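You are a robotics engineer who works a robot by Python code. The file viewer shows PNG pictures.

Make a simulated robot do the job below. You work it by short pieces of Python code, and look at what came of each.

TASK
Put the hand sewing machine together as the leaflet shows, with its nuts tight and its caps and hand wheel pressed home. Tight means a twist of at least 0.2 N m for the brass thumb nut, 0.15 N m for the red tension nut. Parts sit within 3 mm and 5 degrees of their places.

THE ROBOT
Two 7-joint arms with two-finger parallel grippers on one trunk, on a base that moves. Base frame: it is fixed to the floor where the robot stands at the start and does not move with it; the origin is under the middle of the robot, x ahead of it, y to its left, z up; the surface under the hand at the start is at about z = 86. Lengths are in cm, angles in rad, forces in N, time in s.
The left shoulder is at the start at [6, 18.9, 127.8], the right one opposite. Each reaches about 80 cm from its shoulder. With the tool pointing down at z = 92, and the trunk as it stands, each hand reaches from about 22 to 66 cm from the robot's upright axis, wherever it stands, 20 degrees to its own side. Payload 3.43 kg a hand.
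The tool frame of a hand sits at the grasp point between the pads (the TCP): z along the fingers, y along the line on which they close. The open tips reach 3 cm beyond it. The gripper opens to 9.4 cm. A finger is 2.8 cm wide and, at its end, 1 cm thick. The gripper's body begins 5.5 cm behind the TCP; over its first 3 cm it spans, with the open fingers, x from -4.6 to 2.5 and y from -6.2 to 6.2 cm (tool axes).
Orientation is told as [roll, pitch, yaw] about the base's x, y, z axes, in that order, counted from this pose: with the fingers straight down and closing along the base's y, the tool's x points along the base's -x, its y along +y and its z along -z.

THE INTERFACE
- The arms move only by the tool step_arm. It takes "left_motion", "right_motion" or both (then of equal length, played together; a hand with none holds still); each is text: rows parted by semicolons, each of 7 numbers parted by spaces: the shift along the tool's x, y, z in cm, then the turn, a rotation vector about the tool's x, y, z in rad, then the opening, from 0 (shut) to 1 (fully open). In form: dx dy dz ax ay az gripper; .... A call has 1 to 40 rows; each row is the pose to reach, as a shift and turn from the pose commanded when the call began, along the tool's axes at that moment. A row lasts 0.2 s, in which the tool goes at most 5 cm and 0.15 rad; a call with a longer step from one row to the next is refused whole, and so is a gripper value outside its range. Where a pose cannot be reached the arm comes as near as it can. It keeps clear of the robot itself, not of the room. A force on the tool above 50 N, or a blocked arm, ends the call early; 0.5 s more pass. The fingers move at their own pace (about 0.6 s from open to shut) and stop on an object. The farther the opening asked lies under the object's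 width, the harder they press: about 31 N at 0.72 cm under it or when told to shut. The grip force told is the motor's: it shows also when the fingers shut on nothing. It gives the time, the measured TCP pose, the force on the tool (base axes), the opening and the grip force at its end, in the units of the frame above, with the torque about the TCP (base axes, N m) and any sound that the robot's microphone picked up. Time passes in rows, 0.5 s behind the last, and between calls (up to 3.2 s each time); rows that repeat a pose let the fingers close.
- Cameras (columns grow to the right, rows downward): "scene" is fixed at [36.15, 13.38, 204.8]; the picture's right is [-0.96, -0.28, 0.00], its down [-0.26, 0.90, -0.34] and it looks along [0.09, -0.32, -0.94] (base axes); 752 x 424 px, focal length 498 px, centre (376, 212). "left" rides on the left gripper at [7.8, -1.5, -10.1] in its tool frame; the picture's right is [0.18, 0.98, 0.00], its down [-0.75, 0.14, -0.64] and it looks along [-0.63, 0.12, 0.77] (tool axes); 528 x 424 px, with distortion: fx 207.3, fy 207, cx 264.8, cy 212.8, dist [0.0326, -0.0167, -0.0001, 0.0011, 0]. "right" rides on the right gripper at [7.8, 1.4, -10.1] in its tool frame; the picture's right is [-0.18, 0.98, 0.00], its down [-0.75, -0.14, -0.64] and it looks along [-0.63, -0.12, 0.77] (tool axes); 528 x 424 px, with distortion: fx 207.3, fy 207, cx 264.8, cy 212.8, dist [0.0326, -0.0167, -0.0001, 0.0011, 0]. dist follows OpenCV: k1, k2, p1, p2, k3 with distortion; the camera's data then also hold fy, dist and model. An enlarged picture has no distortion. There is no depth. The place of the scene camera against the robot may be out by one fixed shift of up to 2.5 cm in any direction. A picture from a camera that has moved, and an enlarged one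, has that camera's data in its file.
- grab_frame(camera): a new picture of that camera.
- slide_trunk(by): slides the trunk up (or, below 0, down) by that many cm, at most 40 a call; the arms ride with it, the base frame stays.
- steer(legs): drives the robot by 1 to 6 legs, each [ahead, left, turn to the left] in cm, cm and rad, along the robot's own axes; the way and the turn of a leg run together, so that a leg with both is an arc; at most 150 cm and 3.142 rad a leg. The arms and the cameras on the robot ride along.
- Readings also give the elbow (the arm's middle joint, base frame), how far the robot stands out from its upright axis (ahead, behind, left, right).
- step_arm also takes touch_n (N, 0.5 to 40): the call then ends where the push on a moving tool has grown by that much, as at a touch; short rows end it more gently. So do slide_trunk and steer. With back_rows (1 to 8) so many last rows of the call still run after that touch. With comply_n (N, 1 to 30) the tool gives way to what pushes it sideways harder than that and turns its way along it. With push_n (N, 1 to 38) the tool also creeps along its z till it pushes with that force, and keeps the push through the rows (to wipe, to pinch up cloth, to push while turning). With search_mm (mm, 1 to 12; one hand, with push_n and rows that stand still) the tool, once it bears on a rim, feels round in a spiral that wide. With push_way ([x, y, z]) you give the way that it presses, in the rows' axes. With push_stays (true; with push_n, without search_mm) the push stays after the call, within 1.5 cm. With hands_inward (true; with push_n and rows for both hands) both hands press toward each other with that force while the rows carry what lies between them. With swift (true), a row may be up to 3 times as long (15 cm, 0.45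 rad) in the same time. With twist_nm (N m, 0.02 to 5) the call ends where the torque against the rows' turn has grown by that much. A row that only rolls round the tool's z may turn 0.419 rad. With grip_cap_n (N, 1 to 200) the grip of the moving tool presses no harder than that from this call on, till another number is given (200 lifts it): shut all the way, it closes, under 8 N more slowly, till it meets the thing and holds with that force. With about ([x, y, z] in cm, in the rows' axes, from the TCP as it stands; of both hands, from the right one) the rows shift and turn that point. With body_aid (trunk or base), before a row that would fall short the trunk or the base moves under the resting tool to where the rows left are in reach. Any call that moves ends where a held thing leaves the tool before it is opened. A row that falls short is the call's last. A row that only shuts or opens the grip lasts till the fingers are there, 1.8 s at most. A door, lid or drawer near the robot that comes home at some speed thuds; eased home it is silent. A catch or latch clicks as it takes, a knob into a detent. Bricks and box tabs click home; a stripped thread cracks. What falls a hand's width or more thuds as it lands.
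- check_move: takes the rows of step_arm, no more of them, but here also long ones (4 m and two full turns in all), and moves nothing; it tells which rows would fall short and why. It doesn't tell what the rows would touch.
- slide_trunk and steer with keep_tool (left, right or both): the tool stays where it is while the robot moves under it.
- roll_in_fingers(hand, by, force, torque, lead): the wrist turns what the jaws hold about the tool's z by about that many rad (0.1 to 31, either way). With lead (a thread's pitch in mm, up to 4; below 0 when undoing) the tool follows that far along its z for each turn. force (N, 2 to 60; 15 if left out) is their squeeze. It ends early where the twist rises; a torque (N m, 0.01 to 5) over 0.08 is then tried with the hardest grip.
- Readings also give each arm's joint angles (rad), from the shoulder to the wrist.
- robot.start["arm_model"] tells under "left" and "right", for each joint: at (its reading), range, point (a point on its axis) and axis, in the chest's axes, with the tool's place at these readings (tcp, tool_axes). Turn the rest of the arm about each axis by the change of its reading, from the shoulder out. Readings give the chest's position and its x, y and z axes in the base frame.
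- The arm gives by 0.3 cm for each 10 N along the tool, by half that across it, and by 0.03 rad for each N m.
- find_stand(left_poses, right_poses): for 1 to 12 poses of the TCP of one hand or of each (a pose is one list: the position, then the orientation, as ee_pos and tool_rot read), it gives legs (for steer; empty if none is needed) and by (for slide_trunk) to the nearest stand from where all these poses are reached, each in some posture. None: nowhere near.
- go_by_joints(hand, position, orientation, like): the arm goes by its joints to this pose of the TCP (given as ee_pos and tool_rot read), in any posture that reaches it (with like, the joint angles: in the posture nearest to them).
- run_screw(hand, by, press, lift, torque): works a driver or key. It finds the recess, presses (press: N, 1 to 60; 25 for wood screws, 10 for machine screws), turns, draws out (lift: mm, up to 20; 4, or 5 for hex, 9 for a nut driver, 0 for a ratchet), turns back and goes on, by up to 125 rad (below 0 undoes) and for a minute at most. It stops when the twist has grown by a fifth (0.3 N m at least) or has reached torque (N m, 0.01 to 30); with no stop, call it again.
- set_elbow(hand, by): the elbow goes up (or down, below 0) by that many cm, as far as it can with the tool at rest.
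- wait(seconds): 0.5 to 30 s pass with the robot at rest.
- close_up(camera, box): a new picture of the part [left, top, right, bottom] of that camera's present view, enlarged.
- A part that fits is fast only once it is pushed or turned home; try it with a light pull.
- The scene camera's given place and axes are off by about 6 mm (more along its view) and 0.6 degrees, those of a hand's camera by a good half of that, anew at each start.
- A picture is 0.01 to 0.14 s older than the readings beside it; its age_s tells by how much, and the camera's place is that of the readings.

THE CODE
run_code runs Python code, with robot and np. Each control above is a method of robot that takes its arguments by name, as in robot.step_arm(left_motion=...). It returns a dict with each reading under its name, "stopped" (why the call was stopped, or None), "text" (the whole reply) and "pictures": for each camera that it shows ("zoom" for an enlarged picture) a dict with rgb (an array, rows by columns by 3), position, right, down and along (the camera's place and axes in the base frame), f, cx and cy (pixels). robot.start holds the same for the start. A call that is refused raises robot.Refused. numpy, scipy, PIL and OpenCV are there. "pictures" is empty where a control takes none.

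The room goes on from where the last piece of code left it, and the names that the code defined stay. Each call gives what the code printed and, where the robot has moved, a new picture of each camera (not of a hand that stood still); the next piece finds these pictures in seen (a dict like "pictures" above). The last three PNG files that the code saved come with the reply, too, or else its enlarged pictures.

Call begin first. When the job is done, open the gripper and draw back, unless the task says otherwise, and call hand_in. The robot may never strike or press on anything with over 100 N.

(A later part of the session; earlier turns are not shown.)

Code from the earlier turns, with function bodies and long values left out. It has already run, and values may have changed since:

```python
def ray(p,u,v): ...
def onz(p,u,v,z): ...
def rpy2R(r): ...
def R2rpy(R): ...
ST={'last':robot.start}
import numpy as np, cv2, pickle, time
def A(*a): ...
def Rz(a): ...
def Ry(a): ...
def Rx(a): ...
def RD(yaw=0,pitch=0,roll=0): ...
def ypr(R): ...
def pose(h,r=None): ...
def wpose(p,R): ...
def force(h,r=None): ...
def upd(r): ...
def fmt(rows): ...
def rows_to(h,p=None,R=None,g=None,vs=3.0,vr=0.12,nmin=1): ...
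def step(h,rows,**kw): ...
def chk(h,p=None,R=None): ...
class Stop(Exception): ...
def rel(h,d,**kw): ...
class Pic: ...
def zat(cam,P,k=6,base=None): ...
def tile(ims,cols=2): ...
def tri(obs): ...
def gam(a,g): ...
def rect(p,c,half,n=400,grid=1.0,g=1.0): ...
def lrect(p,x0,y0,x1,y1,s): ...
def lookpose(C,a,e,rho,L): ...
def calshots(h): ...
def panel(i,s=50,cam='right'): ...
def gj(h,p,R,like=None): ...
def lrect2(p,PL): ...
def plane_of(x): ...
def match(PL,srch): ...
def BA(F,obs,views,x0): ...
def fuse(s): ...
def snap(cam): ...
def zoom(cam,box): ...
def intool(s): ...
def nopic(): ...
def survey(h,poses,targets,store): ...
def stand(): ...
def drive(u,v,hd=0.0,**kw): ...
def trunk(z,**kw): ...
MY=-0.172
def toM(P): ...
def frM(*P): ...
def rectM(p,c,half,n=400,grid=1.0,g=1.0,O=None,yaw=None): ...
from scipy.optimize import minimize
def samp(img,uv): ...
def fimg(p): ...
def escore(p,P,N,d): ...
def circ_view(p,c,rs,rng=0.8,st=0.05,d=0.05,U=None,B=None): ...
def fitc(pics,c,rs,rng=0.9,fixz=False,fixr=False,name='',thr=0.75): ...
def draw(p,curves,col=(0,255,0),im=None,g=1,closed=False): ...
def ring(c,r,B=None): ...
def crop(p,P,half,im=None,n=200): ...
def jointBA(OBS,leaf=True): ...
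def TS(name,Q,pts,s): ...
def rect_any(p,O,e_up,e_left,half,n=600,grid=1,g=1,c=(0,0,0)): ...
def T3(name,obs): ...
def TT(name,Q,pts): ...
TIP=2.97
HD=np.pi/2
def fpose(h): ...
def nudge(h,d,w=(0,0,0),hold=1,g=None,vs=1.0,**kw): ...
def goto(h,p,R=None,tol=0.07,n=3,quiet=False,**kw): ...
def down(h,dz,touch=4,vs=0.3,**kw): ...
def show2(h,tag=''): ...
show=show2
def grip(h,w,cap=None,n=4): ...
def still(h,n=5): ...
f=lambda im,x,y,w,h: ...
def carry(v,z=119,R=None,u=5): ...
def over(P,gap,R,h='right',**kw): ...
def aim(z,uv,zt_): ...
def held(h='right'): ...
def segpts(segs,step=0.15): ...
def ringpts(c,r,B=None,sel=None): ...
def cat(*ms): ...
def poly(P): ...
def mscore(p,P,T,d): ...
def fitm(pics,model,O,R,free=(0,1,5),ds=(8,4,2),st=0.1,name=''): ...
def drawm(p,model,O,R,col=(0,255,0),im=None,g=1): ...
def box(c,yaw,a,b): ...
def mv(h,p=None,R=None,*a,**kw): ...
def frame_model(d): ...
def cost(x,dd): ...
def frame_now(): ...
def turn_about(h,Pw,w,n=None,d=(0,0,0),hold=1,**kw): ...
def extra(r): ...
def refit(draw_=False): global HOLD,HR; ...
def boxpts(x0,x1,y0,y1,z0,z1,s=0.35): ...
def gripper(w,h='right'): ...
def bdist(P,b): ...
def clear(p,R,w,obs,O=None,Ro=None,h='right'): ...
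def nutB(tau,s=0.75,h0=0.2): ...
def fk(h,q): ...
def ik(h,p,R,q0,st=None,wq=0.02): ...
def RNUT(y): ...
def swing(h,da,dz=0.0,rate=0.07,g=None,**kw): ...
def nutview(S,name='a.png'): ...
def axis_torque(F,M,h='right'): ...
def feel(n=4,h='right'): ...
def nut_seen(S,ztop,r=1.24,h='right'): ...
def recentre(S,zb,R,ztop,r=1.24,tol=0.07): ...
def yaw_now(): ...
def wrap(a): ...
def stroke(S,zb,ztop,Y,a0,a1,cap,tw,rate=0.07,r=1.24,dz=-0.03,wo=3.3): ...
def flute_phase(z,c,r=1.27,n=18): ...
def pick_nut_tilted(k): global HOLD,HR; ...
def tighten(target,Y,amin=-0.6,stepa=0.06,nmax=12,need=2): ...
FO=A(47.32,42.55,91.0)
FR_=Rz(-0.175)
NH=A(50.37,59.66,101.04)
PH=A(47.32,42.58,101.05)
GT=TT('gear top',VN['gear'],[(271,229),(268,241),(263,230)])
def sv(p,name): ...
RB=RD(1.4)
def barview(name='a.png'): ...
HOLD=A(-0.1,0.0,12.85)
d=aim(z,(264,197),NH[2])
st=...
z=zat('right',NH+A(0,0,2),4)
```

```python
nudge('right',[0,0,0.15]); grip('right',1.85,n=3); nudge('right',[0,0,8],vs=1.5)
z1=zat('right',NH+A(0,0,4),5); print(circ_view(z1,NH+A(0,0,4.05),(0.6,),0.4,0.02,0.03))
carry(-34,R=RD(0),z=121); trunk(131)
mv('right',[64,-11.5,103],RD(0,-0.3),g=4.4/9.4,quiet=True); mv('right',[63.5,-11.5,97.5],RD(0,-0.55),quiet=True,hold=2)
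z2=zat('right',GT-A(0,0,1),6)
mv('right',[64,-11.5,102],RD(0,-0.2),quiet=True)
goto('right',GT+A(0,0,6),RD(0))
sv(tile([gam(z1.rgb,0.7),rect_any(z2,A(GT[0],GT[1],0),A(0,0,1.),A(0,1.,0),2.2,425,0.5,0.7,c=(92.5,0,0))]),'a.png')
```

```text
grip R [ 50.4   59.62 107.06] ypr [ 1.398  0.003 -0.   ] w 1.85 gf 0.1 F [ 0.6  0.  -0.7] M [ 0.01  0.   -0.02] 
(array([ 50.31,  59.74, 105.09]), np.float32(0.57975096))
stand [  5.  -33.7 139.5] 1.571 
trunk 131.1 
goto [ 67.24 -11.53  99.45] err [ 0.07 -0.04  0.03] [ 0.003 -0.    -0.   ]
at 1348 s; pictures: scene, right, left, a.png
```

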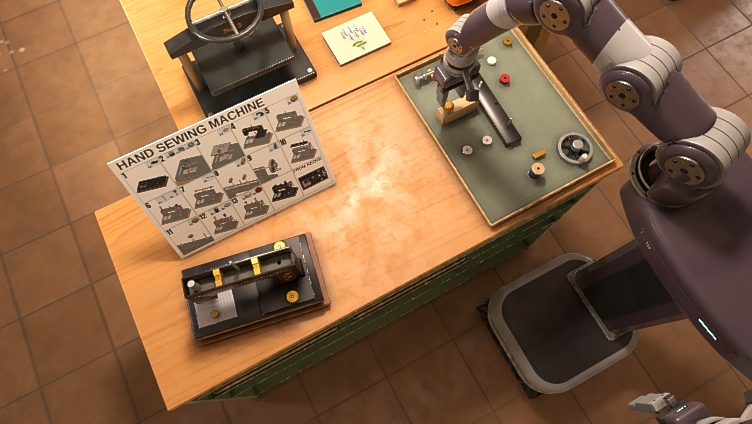

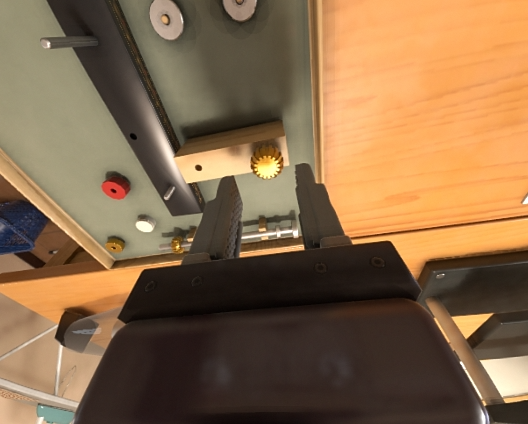

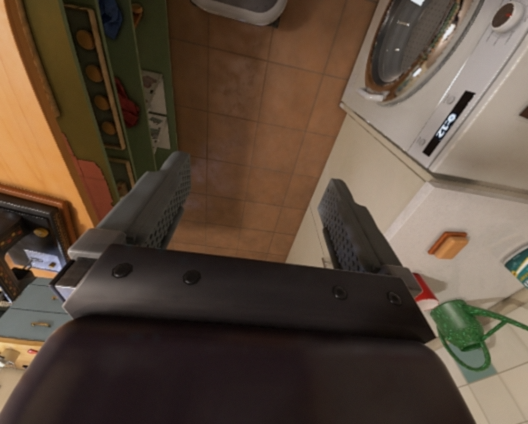

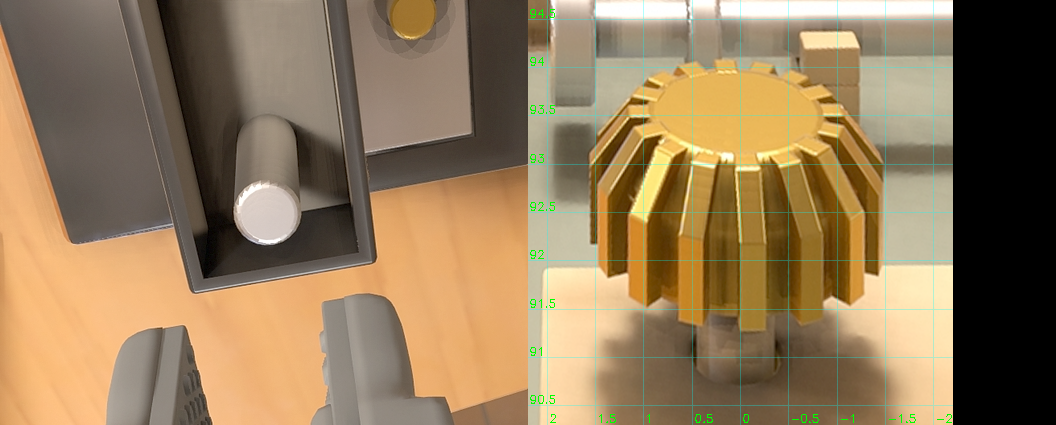

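```python
goto('right',[GT[0],GT[1],92.38+TIP],RD(0),vs=0.6,tol=0.06)
za=zat('right',GT,5); ca,s_=circ_view(za,[GT[0],GT[1],93.52],(0.85,),0.3,0.02,0.03); pa,Ra=za.tp; gtop=Ra.T@(ca-pa); print(gtop,s_)
grip('right',0,cap=18)
r=nudge('right',[0,0,7],vs=0.3,touch_n=6); show('right')
if not r['stopped']:
    mv('right',[58,-12,103],RD(0),vs=1.5,quiet=True); mv('right',[46,-11,100],RD(0),vs=1.5,hold=2)
    p_,R_=fpose('right'); zo=zat('right',p_+R_@A(0,0,5),5); zs=zat('scene',p_+R_@A(0,0,5),6); zt=intool(zo)
    g0=A(gtop[0],0,gtop[2])
    sv(tile([draw(za,[ring(ca,0.85)]),draw(zt,[ring(g0,0.85),ring(g0+A(0,0,1.4),1.5),ring(g0+A(0,0,6.8),0.4)]),zs.rgb[:,110:638]],3),'a.png')
```

```text
goto [ 67.19 -11.64  95.26] err [0.13 0.07 0.09] [-0.003  0.002 -0.001]
[-0.283  0.221  1.741] 0.26476914
grip R [ 67.15 -11.59  95.4 ] ypr [ 0.001 -0.004  0.001] w 2.91 gf 18.0 F [0.6 0.3 2.2] M [ 0.05 -0.02  0.01] 
 R [ 67.31 -11.53 102.21] ypr [ 0.001 -0.004 -0.001] w 2.91 gf 17.9 F [-1.   1.1 -1.3] M [-0.01 -0.02 -0.03] 
 R [ 46.07 -10.88 100.1 ] ypr [ 0.001  0.001 -0.005] w 2.91 gf 18.6 F [-0.1 -0.1 -0.3] M [-0.02 -0.01  0.  ]
at 1362 s; pictures: scene, right, a.png
```

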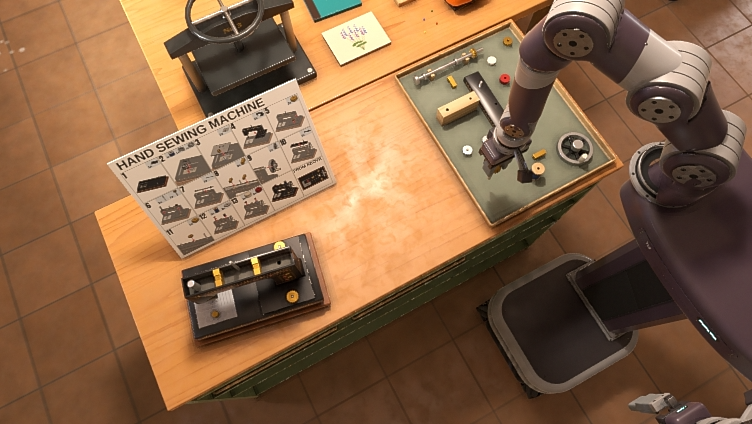

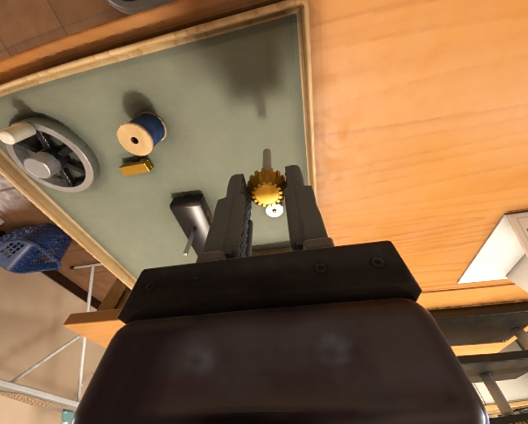

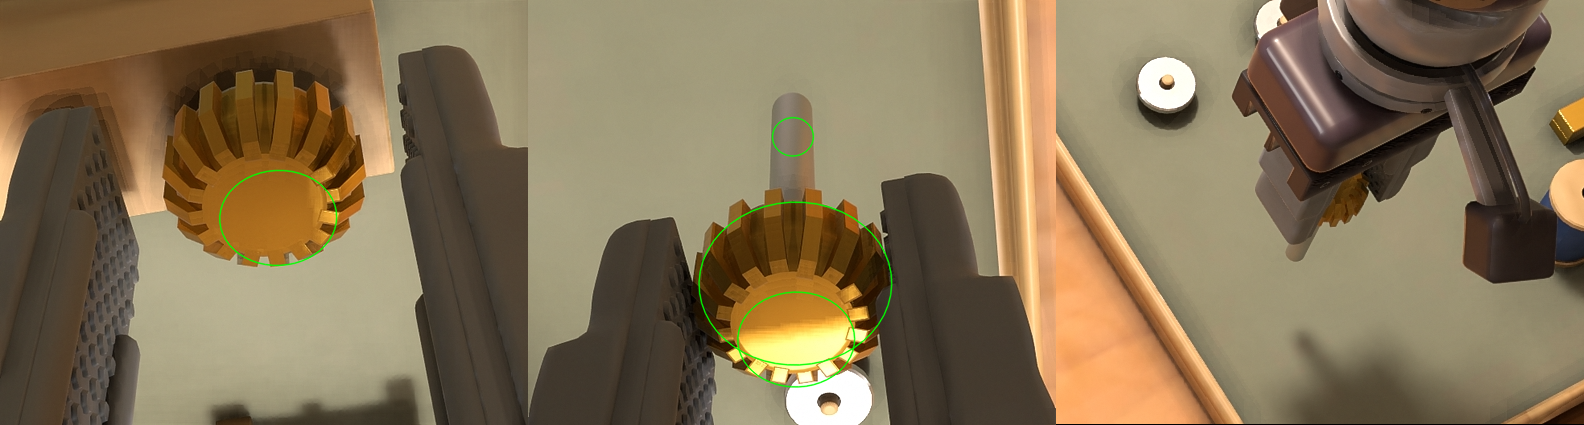

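```python
gtop=zt.onz(267,320,1.8); print(gtop,[zt.onz(264,110,z_).round(2) for z_ in(8.5,8.85,9.2)])
HOLD=A(gtop[0],0.0,8.85)
mv('right',[50,-10,116],quiet=True); trunk(138)
drive(5,10,HD); RG=RD(MY)
mv('right',[PH[0],PH[1],121],RG,quiet=True)
over(PH,5,RG,quiet=True,vs=1.0); over(PH,1.6,RG,vs=0.6); print(ST['last']['right_joint angles'])
def gearview():
    z=zat('right',PH+A(0,0,1.5),6); zt=intool(z); im=draw(z,[ring(PH,0.43)],g=0.6); im=draw(zt,[ring(HOLD,0.4)],(255,0,0),im)
    sv(tile([im,gam(z.rgb,0.5)]),'a.png'); return z
z=gearview()
```

```text
[0.039 0.048 1.8  ] [array([0.27, 0.09, 8.5 ]), array([0.12, 0.07, 8.85]), array([-0.03,  0.04,  9.2 ])]
trunk 138.2 
stand [  4.9  10.7 138.1] 1.57 
goto [ 47.38  42.55 111.54] err [-0.03  0.02 -0.04] [-0.005  0.001  0.   ]
[0.731, 0.773, 0.066, 2.061, 0.016, 0.236, 0.993]
at 1375 s; pictures: scene, right, left, a.png
```

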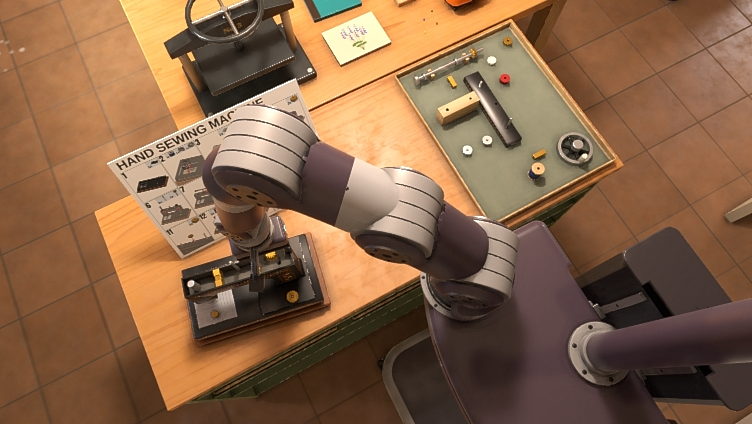

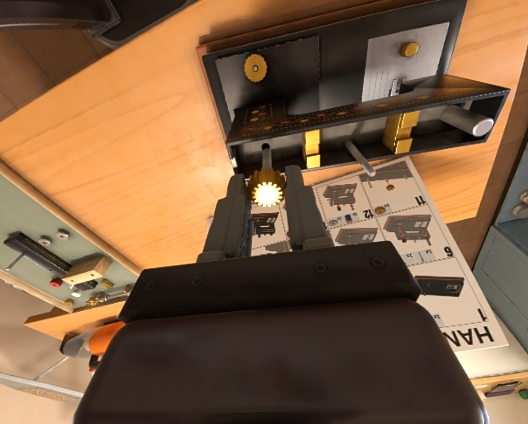

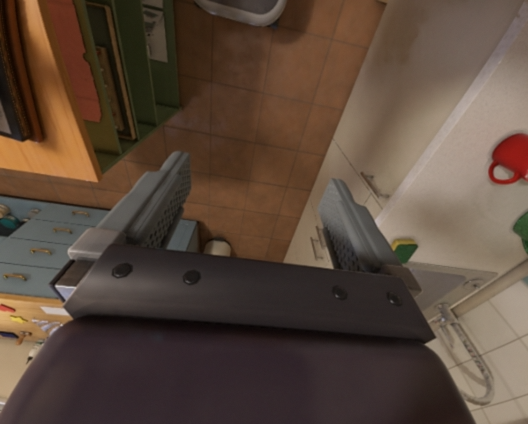

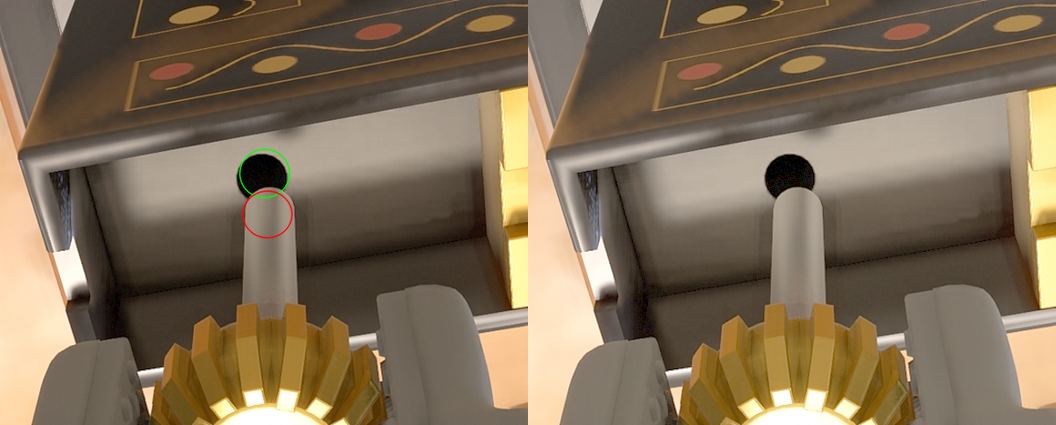

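```python
HOLD=A(0.06,0.04,8.95)
d=aim(z,(262,178),PH[2]); nudge('right',[d[0],d[1],d[2]+0.35],vs=0.3); held(); z=gearview()
```

```text
aim [ 47.39  42.52 101.05] d [ 0.05 -0.13 -1.54]
held point [ 47.31  42.63 101.3 ]
at 1376 s; pictures: scene, right, a.png
```

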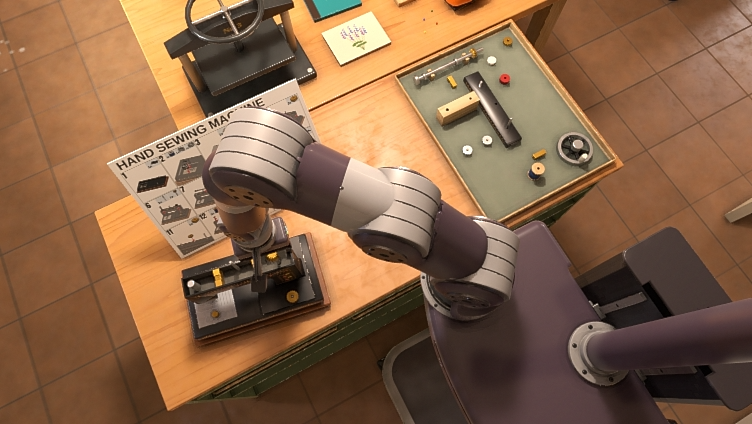

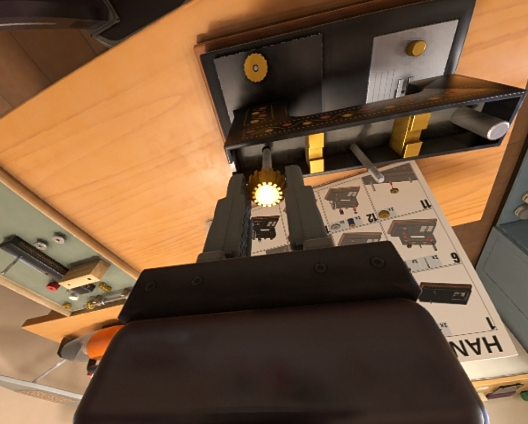

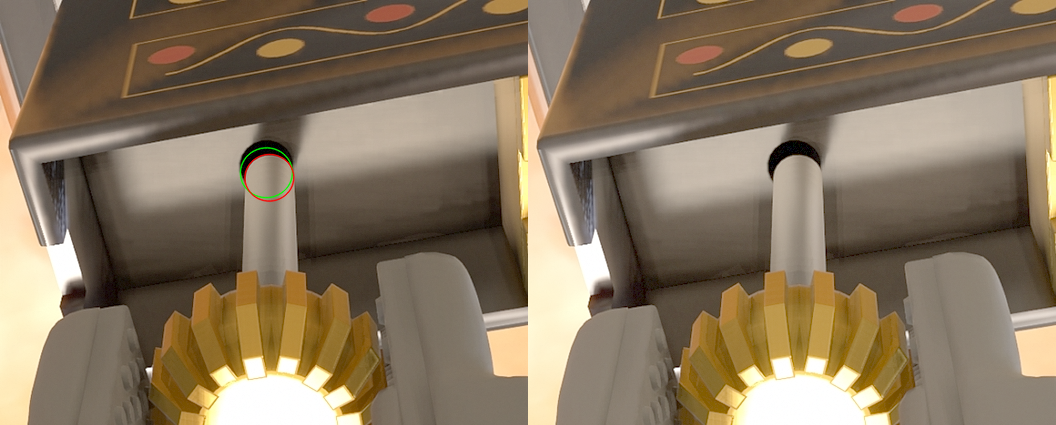

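```python
nudge('right',Rz(MY)@A(-0.05,-0.03,0))
st=down('right',1.4,touch=4,vs=0.06); held()
if not st: st=down('right',4.0,touch=4,vs=0.15); held()
if not st: st=down('right',1.0,touch=4,vs=0.05); held()
z=zat('right',PH+A(0,0,2),3); sv(gam(z.rgb,0.6),'a.png')
```

```text
R [ 47.47  42.4  108.94] ypr [-0.173  0.003  0.002] w 2.91 gf 17.7 F [-0.6 -0.1 -0.4] M [0.06 0.02 0.02] 
held point [ 47.27  42.52 100.  ]
 R [ 47.33  42.43 105.02] ypr [-0.173  0.001  0.003] w 2.91 gf 17.7 F [0.4 3.1 1.1] M [ 0.13 -0.04 -0.01] 
held point [47.29 42.54 96.  ]
 R [ 47.33  42.53 104.07] ypr [-0.173  0.003  0.   ] w 2.91 gf 17.9 F [-0.4  1.2  1.6] M [-0.05 -0.04  0.03] 
held point [47.29 42.54 95.06]
at 1391 s; pictures: scene, right, a.png
```

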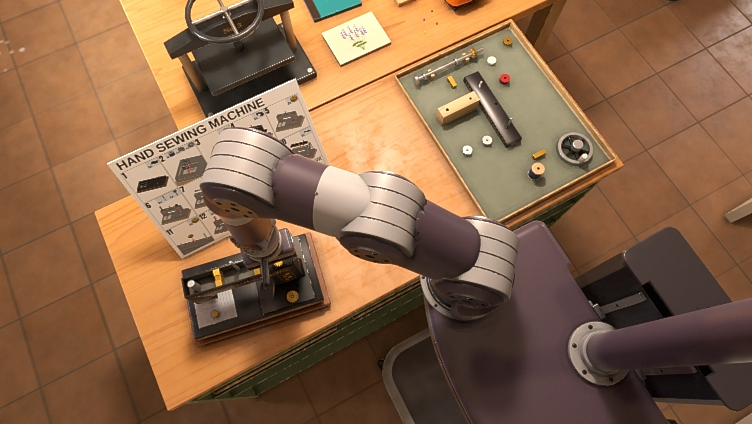

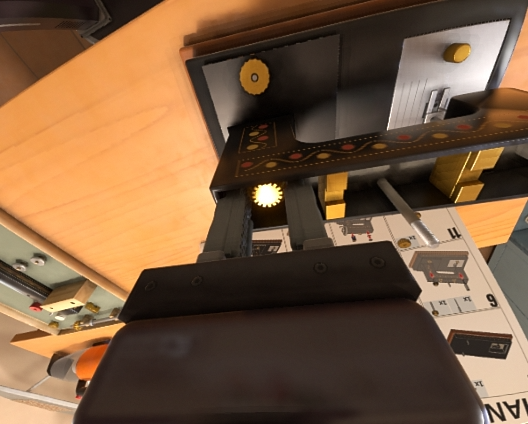

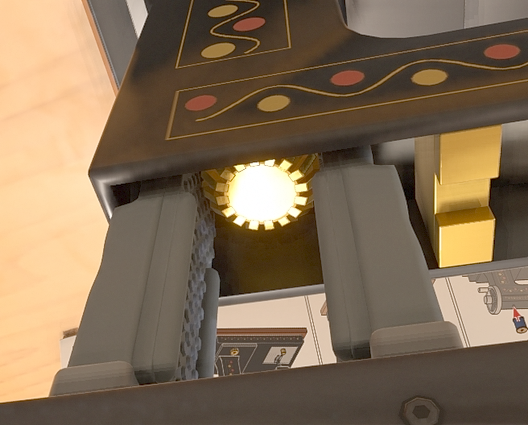

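```python
print(intool(z).onplane(264,193,[0.04,0,0],[1,0,0]))
st=down('right',0.3,touch=4,vs=0.04); held()
nudge('right',[0,0,0.12]); grip('right',3.35,n=3)
r=nudge('right',[0,0,4],vs=0.3,touch_n=8); nudge('right',[0,0,6],vs=1.5); grip('right',9.4,n=2)
V3={}; TG3={'gear':(PH+A(0,0,1.3),6),'b1':(FO+FR_@A(0,4.8,12.5),6),'b2':(FO+FR_@A(0,13,12.5),6),'end':(FO+FR_@A(0,-3.2,12.7),6),'bar':(NH+A(0,0,4),6)}
survey('right',[([50,45,114],RD(MY)),([47,44,114],RD(1.4)),([49,53,114.5],RD(1.4)),([46,51,113],RD(MY))],TG3,V3)
mv('right',[49,46,116],RD(-0.8),quiet=True); drive(5,20,HD)
survey('right',[([48,44,114.5],RD(-1.5))],TG3,V3); print({k:len(v) for k,v in V3.items()})
sv(tile([crop(z,TG3['gear'][0],2.0,gam(z.rgb,0.8),300) for z in V3['gear']],5),'a.png')
sv(tile([rect_any(z,FO,FR_[:,0],FR_[:,1],2.2,390,0.5,0.8,c=(0,y,12.9)) for k,y in(('b1',4.8),('b2',13)) for z in V3[k][:4]],4),'b.png')
```

```text
[0.04  0.067 1.729]
   > stopped in row 3 (right hand): touch
 R [ 47.33  42.53 104.08] ypr [-0.173  0.003  0.   ] w 2.91 gf 17.6 F [-0.2  1.8 -1.6] M [0.04 0.01 0.01] STOPPED
held point [47.29 42.53 95.06]
grip R [ 47.25  42.49 104.18] ypr [-0.173  0.003  0.   ] w 3.34 gf 0.1 F [-0.6  0.8  0.1] M [-0.01  0.03  0.01] 
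grip R [ 47.28  42.35 114.24] ypr [-0.173  0.003  0.   ] w 9.38 gf 0.0 F [-0.2 -0.1 -0.1] M [-0.01 -0.02 -0.02] 
stand [  5.   20.1 138.1] 1.57 
{'gear': 4, 'b1': 5, 'b2': 4, 'end': 4, 'bar': 3, 'base': 5}
at 1414 s; pictures: scene, right, left, a.png, b.png
```

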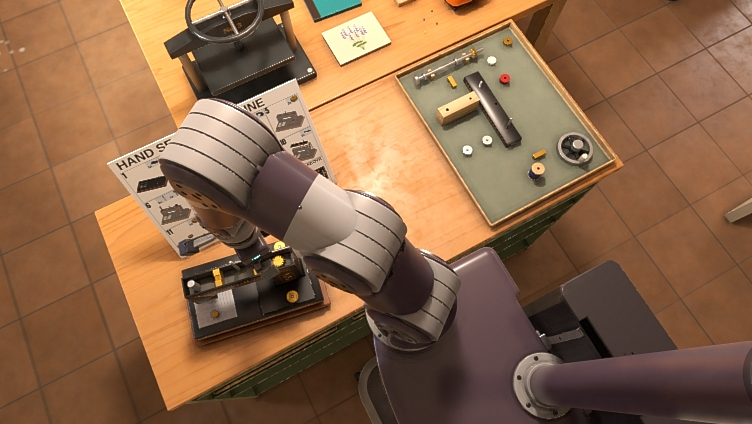

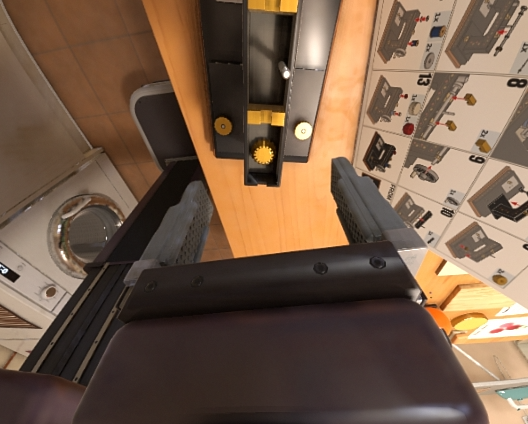

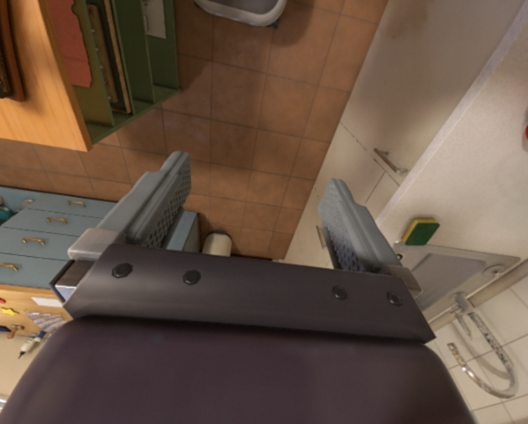

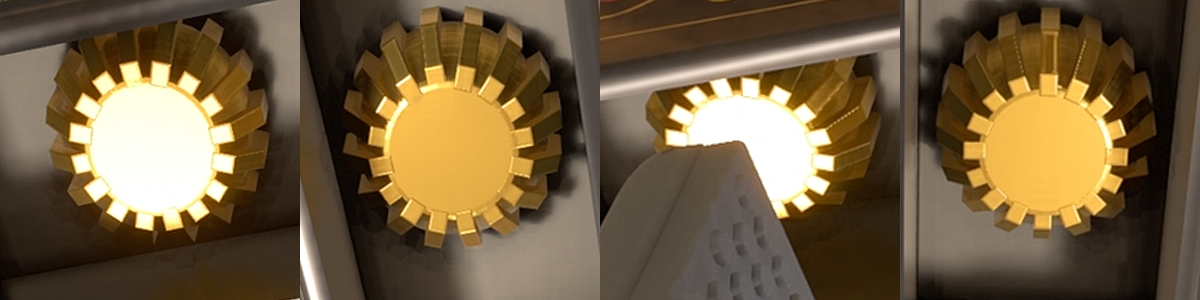

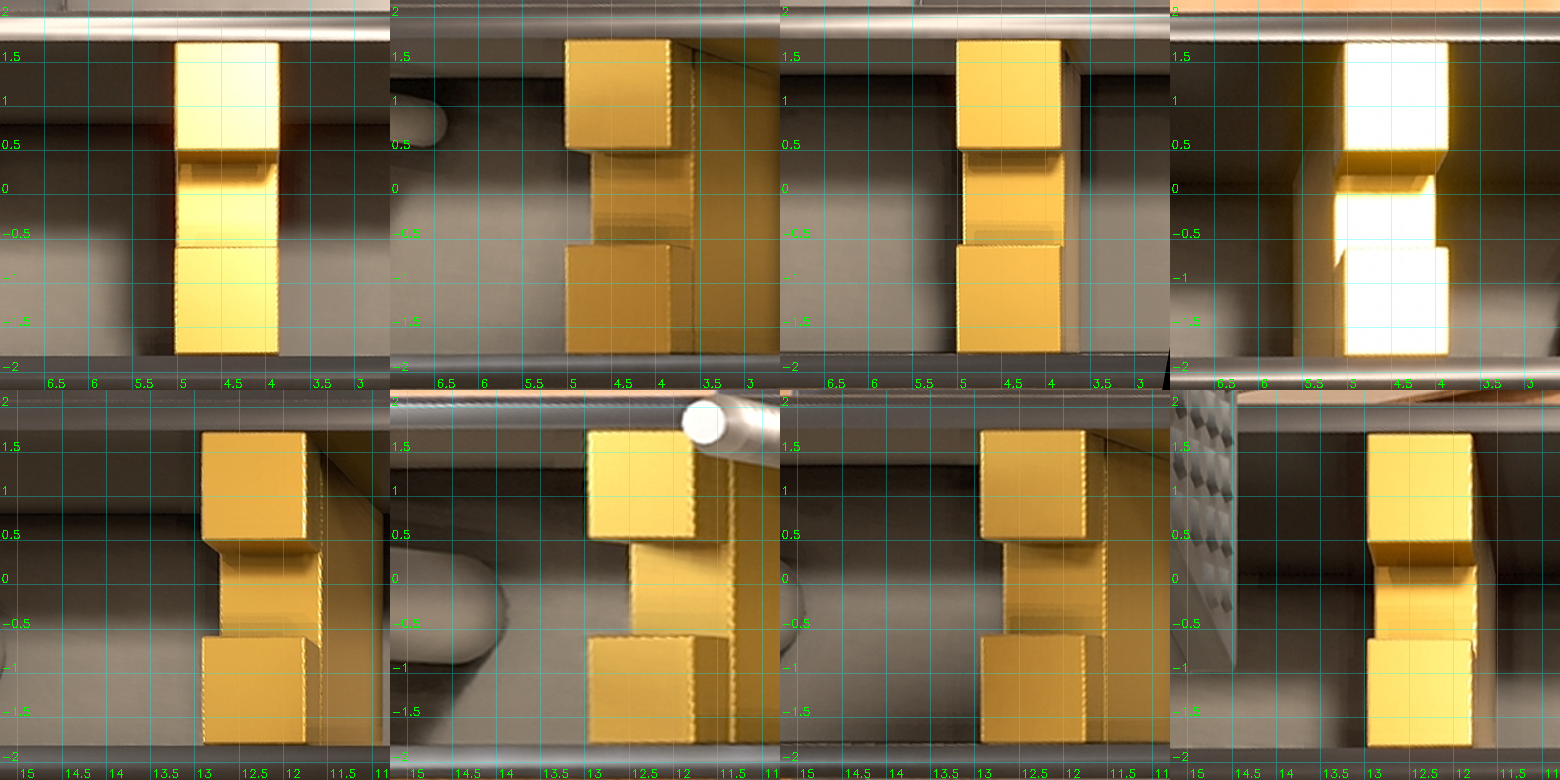

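```python
FO=FO+FR_@A(-0.04,0,0); B1Y,B2Y=4.43,12.36
x,ps,off=fitc(V3['gear'],PH+A(0,0,1.3),(0.85,),rng=0.3,name='gear top')
carry(-28,R=RD(0),z=119); trunk(129); drive(8,-27,HD)
V4={}; TG4={'l':(A(81,-12.5,88.8),5),'m':(A(81,-20,88.8),2.5),'r':(A(81,-28,88.8),5),'c':(A(81,-23,88.8),6)}
survey('right',[([76,-14,100],RD(0,-0.15)),([76,-27,100],RD(0,-0.15)),([79,-12,101],RD(1.57,0,-0.15)),([79,-27,101],RD(-1.57,0,0.15))],TG4,V4)
print({k:len(v) for k,v in V4.items()})
sv(tile(V4['m'],2),'a.png')
```

```text
gear top [ 47.19  42.48 102.48   0.97] views [0, 1, 3] score 0.48 spread [0.03 0.06]
stand [  4.9 -28.3 138.2] 1.567 
trunk 129.0 
stand [  8.  -27.1 129. ] 1.567 
Traceback (most recent call last):
  File "code118", line 6, in <module>
    survey('right',[([76,-14,100],RD(0,-0.15)),([76,-27,100],RD(0,-0.15)),([79,-12,101],RD(1.57,0,-0.15)),([79,-27,101],RD(-1.57,0,0.15))],TG4,V4)
    ~~~~~~^^^^^^^^^^^^^^^^^^^^^^^^^^^^^^^^^^^^^^^^^^^^^^^^^^^^^^^^^^^^^^^^^^^^^^^^^^^^^^^^^^^^^^^^^^^^^^^^^^^^^^^^^^^^^^^^^^^^^^^^^^^^^^^^^^^^^^^^
  File "code22", line 5, in survey
    mv(h,p_,R_,hold=2,quiet=True); b=snap(h)
    ~~^^^^^^^^^^^^^^^^^^^^^^^^^^^
  File "code67", line 8, in mv
    if not c.startswith('every'): raise Stop(c)
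                                  ^^^^^^^^^^^^^
Stop: right hand would fall short: row 8, 9, 10, 11, 12, 13, 14, 15, 16 (row 8: joint 7 at its end (1 is at the shoulder); short by 0.3 cm and 0.052 rad; another posture of the arm reaches the last pose; with body_aid the robot looks for a place from which the rows are in reach)
at 1431 s; pictures: scene, right, left, 2193_zoom.png, 2197_zoom.png, 2198_zoom.png
```

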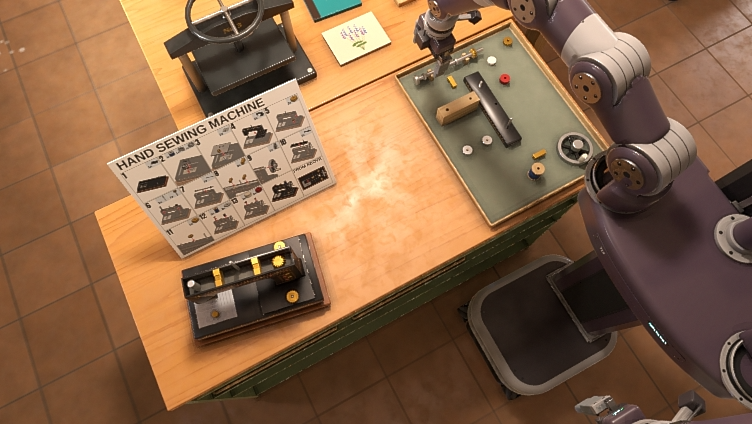

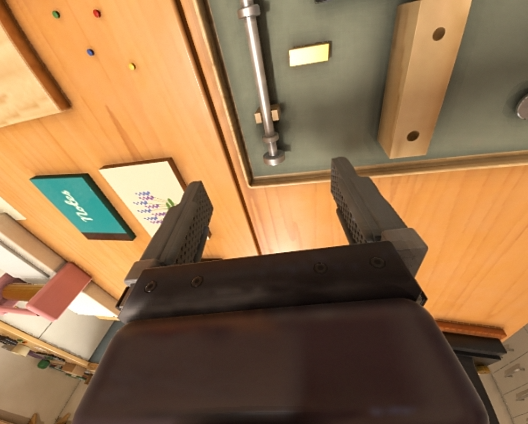

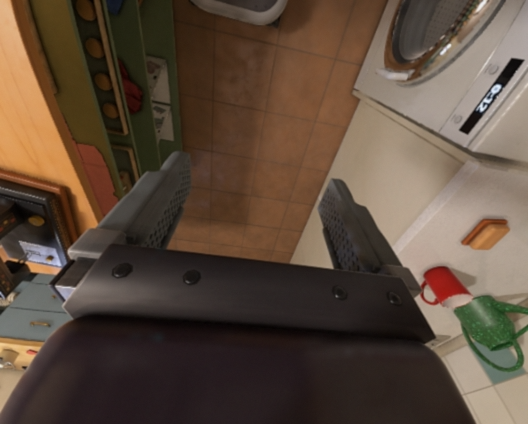

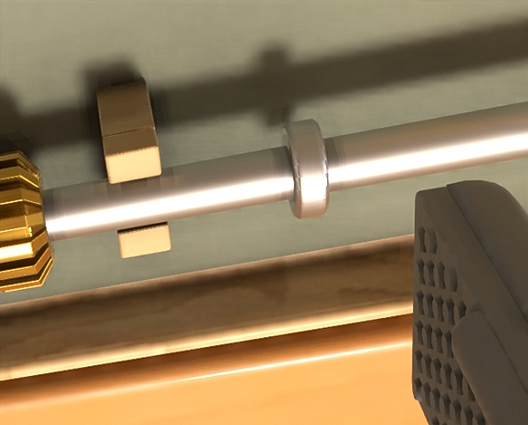

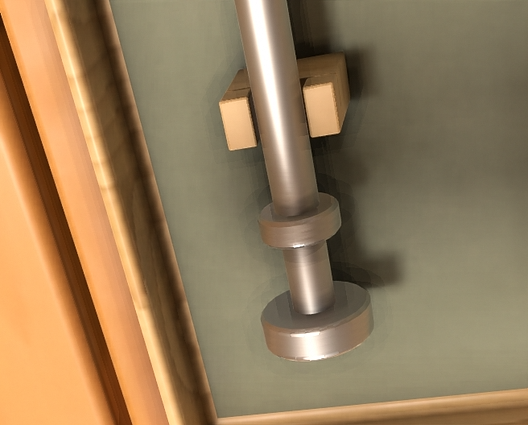

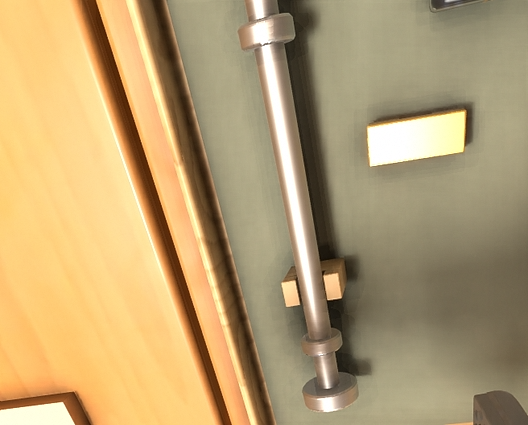

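```python
survey('right',[([79,-23,101],RD(1.57,0,-0.15)),([79,-18,102],RD(1.57,0,-0.15))],TG4,V4)
def sil(p,O,ax,spans,step=0.15):
    """silhouette points of cylinders (s0,s1,r) along axis"""
    o,_=p.ext(); n=np.cross(ax,A(O)-o); n/=np.linalg.norm(n); return segpts([(O+ax*a+sg*r*n,O+ax*b+sg*r*n) for a,b,r in spans for sg in(1,-1)],step)
SP=V4['m']+V4['l']+V4['r']+V4['c']
def cost(x,d):
    O=A(x[0],-20,x[1]); ax=A(x[2]/10,1,x[4]/10); ax/=np.linalg.norm(ax)
    return -np.mean([mscore(p,*sil(p,O,ax,[(-7,7,x[3])]),d) for p in SP])
best=min(((cost([u,z_,0,0.45,0],5),u,z_) for u in np.arange(80.4,81.8,0.1) for z_ in np.arange(87.8,89.4,0.1))); print(best)
x=A(best[1],best[2],0,0.45,0)
for d in(4,2): x=minimize(cost,x,args=(d,),method='Nelder-Mead',options=dict(initial_simplex=np.r_[[x],x+np.eye(5)*0.04])).x
print(x,cost(x,2)); SO=A(x[0],-20,x[1]); SAX=A(x[2]/10,1,x[4]/10); SAX/=np.linalg.norm(SAX); SR=x[3]
e1=np.cross(SAX,[0,0,1]); e1/=np.linalg.norm(e1)
def strip(p,y0,y1,O,e1,ax,s=70,hw=2.0):
    n=int((y1-y0)*s); return rect_any(p,O,e1,ax,(y1-y0)/2,n,0.5,0.85,c=(0,(y0+y1)/2,0))[np.r_[n//2-int(hw*s):n//2+int(hw*s),n-14:n]]
print({k:len(v) for k,v in V4.items()})
sv(tile([strip(V4['l'][0],4,11,SO,e1,SAX,100),strip(V4['l'][-3],4,11,SO,e1,SAX,100),strip(V4['r'][0],-12,-1.5,SO,e1,SAX,66.7,3),strip(V4['r'][1],-12,-1.5,SO,e1,SAX,66.7,3)],2),'a.png')
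```

```text
(np.float32(-0.32259962), np.float64(80.4), np.float64(87.8))
[80.381 87.773 -0.112  0.418  0.14 ] -0.25695473
{'l': 5, 'm': 5, 'r': 4, 'c': 4, 'base': 5}
at 1434 s; pictures: scene, right, a.png
```

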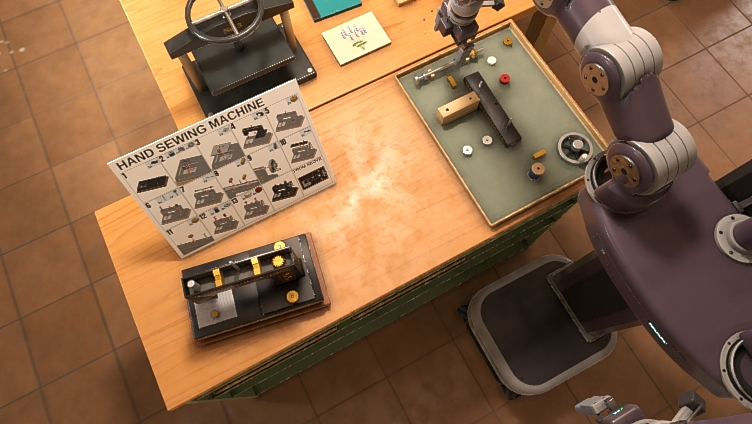

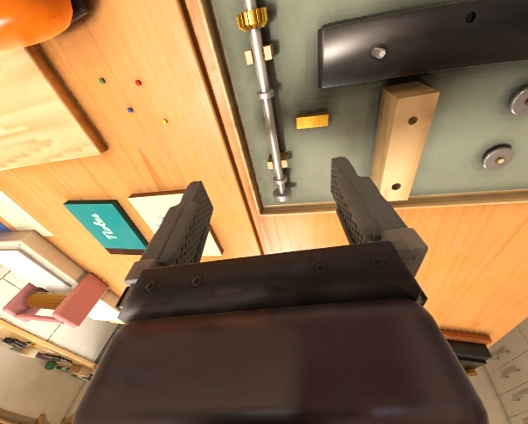

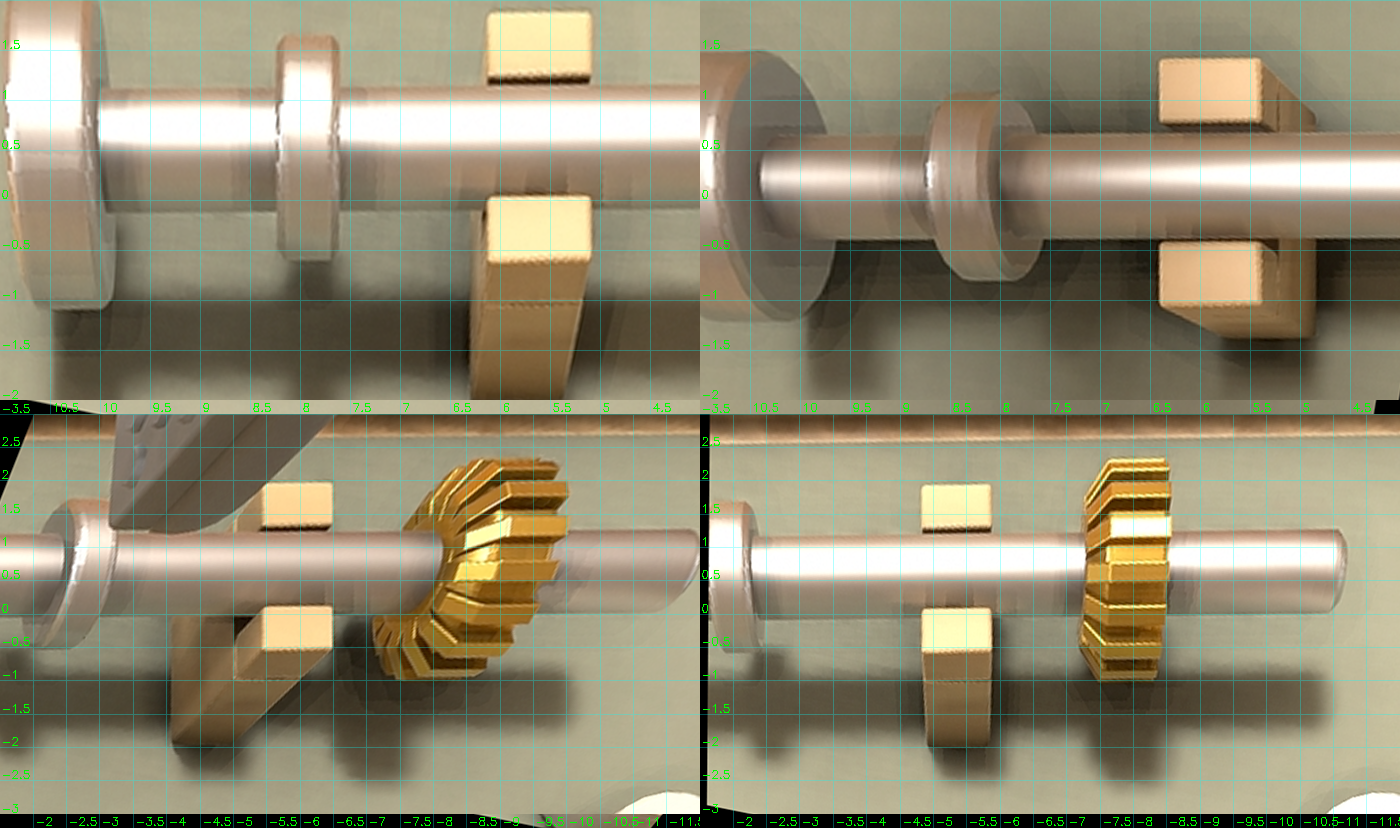

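```python
best=min(((cost([u,z_,yw,0.49,0],4),u,z_,yw) for u in np.arange(80.2,81.0,0.06) for z_ in np.arange(88.2,89.2,0.1) for yw in(-0.2,-0.1,0,0.1))); print(best)
x=A(best[1],best[2],best[3],0.49,0)
for d in(4,2): x=minimize(cost,x,args=(d,),method='Nelder-Mead',options=dict(initial_simplex=np.r_[[x],x+np.eye(5)*0.02])).x
print(x,cost(x,2)); SO=A(x[0],-20,x[1]); SAX=A(x[2]/10,1,x[4]/10); SAX/=np.linalg.norm(SAX); SR=x[3]
e1=np.cross(SAX,[0,0,1]); e1/=np.linalg.norm(e1)
sv(tile([strip(V4['l'][0],4.5,11.5,SO,e1,SAX,100,1.8),strip(V4['l'][-3],4.5,11.5,SO,e1,SAX,100,1.8),strip(V4['c'][1],-6,1,SO,e1,SAX,100,1.8),strip(V4['r'][1],-12,-5,SO,e1,SAX,100,1.8)],2),'a.png')
```

```text
(np.float32(-0.3073897), np.float64(80.32000000000001), np.float64(88.49999999999999), -0.1)
[80.214 88.661 -0.087  0.404  0.02 ] -0.2873615
at 1434 s; pictures: a.png
```

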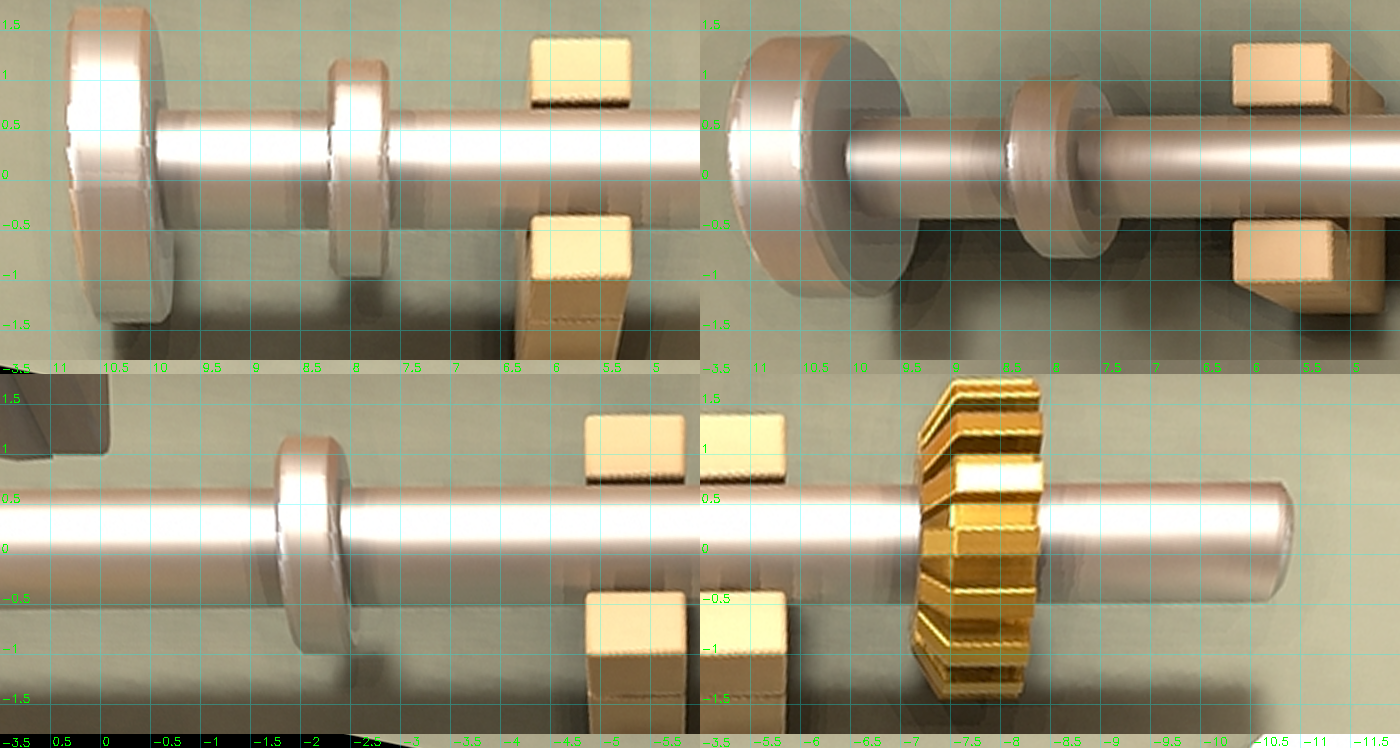

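```python
SO=SO+0.11*e1; SYAW=np.arctan2(SAX[1],SAX[0]); print(SO,SYAW)
RS=RD(SYAW,0,-0.1); HOLD=A(0,0,TIP-0.35); Gs=SO+SAX*0.1
mv('right',Gs+A(-1,0,12),RS,g=2.3/9.4,quiet=True)
over(Gs,3.0,RS,vs=1.0); z1=zat('right',SO-SAX*3,3)
over(Gs,0.8,RS,vs=0.5,tol=0.06,quiet=True); over(Gs,0.0,RS,vs=0.3,tol=0.05)
za=zat('right',SO-SAX*3,3); pa,Ra=za.tp
Rsh=np.stack([e1,SAX,np.cross(e1,SAX)],1); BX=np.stack([[1,0,0],[0,0,1],[0,-1,0]],1)*1.0
def shaft_curves(p,O,R):
    ax=R[:,1]; cs=[ring(O+ax*s,r,R@BX) for s,r in((-1.85,.9),(-2.42,.9),(7.63,.9),(-10.9,.45),(-8.35,1.35))]
    o,_=p.ext(); n=np.cross(ax,O-o); n/=np.linalg.norm(n)
    return cs+[[O+ax*a+sg*.5*n for a in(-10.9,-5,0,5,10)] for sg in(1,-1)]
sv(tile([draw(z,shaft_curves(z,SO,Rsh)) for z in(z1,za)]),'a.png')
```

```text
[ 80.324 -19.999  88.661] 1.579465024336141
goto [ 80.03 -19.86  94.3 ] err [ 0.03 -0.05 -0.03] [0.004 0.004 0.007]
goto [ 80.01 -19.85  91.25] err [ 0.05 -0.05  0.02] [-0.003  0.    -0.002]
at 1445 s; pictures: scene, right, a.png
```

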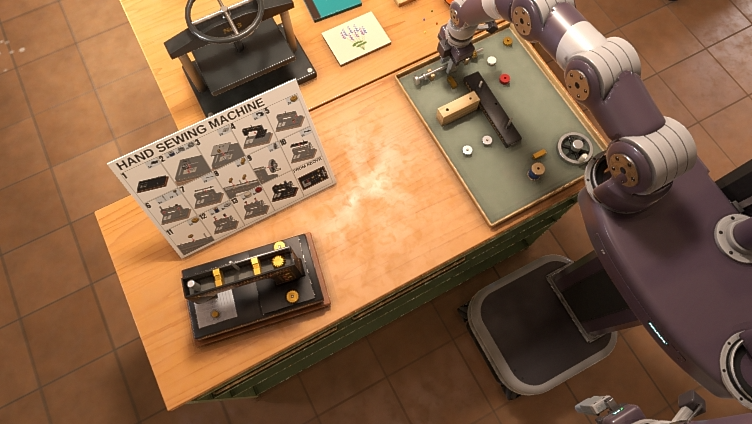

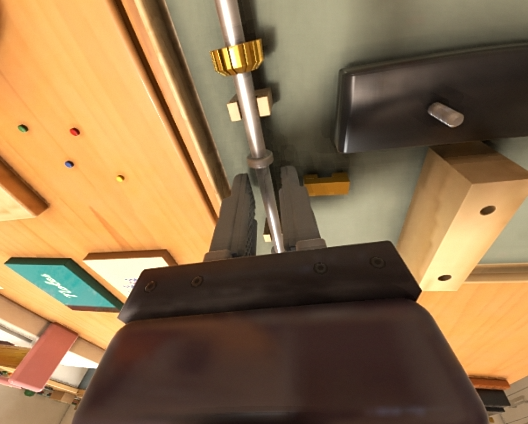

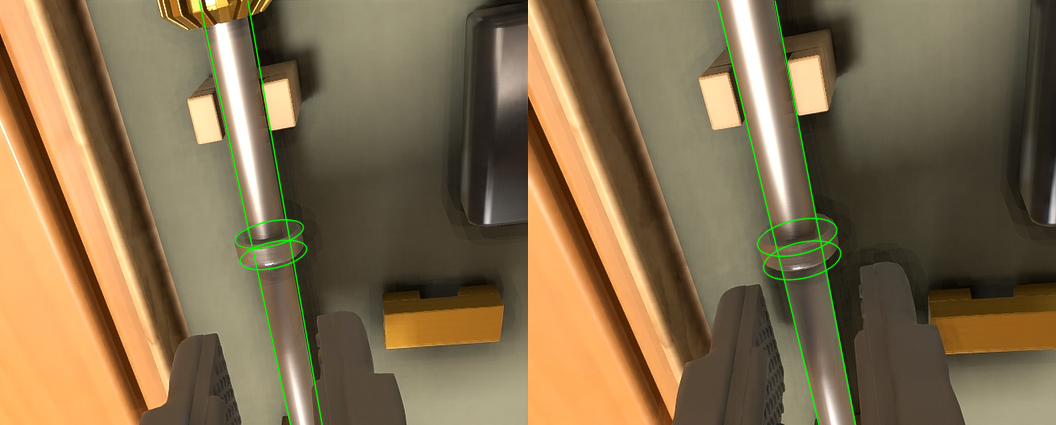

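```python
SOt,Rsht=Ra.T@(SO-pa),Ra.T@Rsh; print(SOt)
grip('right',0,cap=28,n=5); F0,M0_=still('right',5)
nudge('right',[0,0,0.5],vs=0.08); print(still('right',5)); z1=zoom('right',[180,0,356,141])
nudge('right',[0,0,3],vs=0.3); show('right')
z=zoom('right',[160,0,400,193]); zt=intool(z); SOt[1]=0
sv(tile([draw(intool(z1),shaft_curves(intool(z1),SOt,Rsht)),draw(zt,shaft_curves(zt,SOt,Rsht))]),'a.png')
```

```text
[ 0.157 -0.048  2.606]
grip R [ 80.06 -19.85  91.28] ypr [ 1.582  0.004 -0.097] w 0.93 gf 31.1 F [-1.1 -1.6  0. ] M [-0.06  0.01 -0.03] 
(array([ 1.051,  0.652, -3.2  ]), array([-0.028,  0.014, -0.01 ]))
 R [ 80.01 -19.96  94.83] ypr [ 1.582  0.002 -0.097] w 0.93 gf 31.0 F [ 0.1  0.4 -2. ] M [-0.02  0.01 -0.02]
at 1453 s; pictures: scene, right, a.png
```

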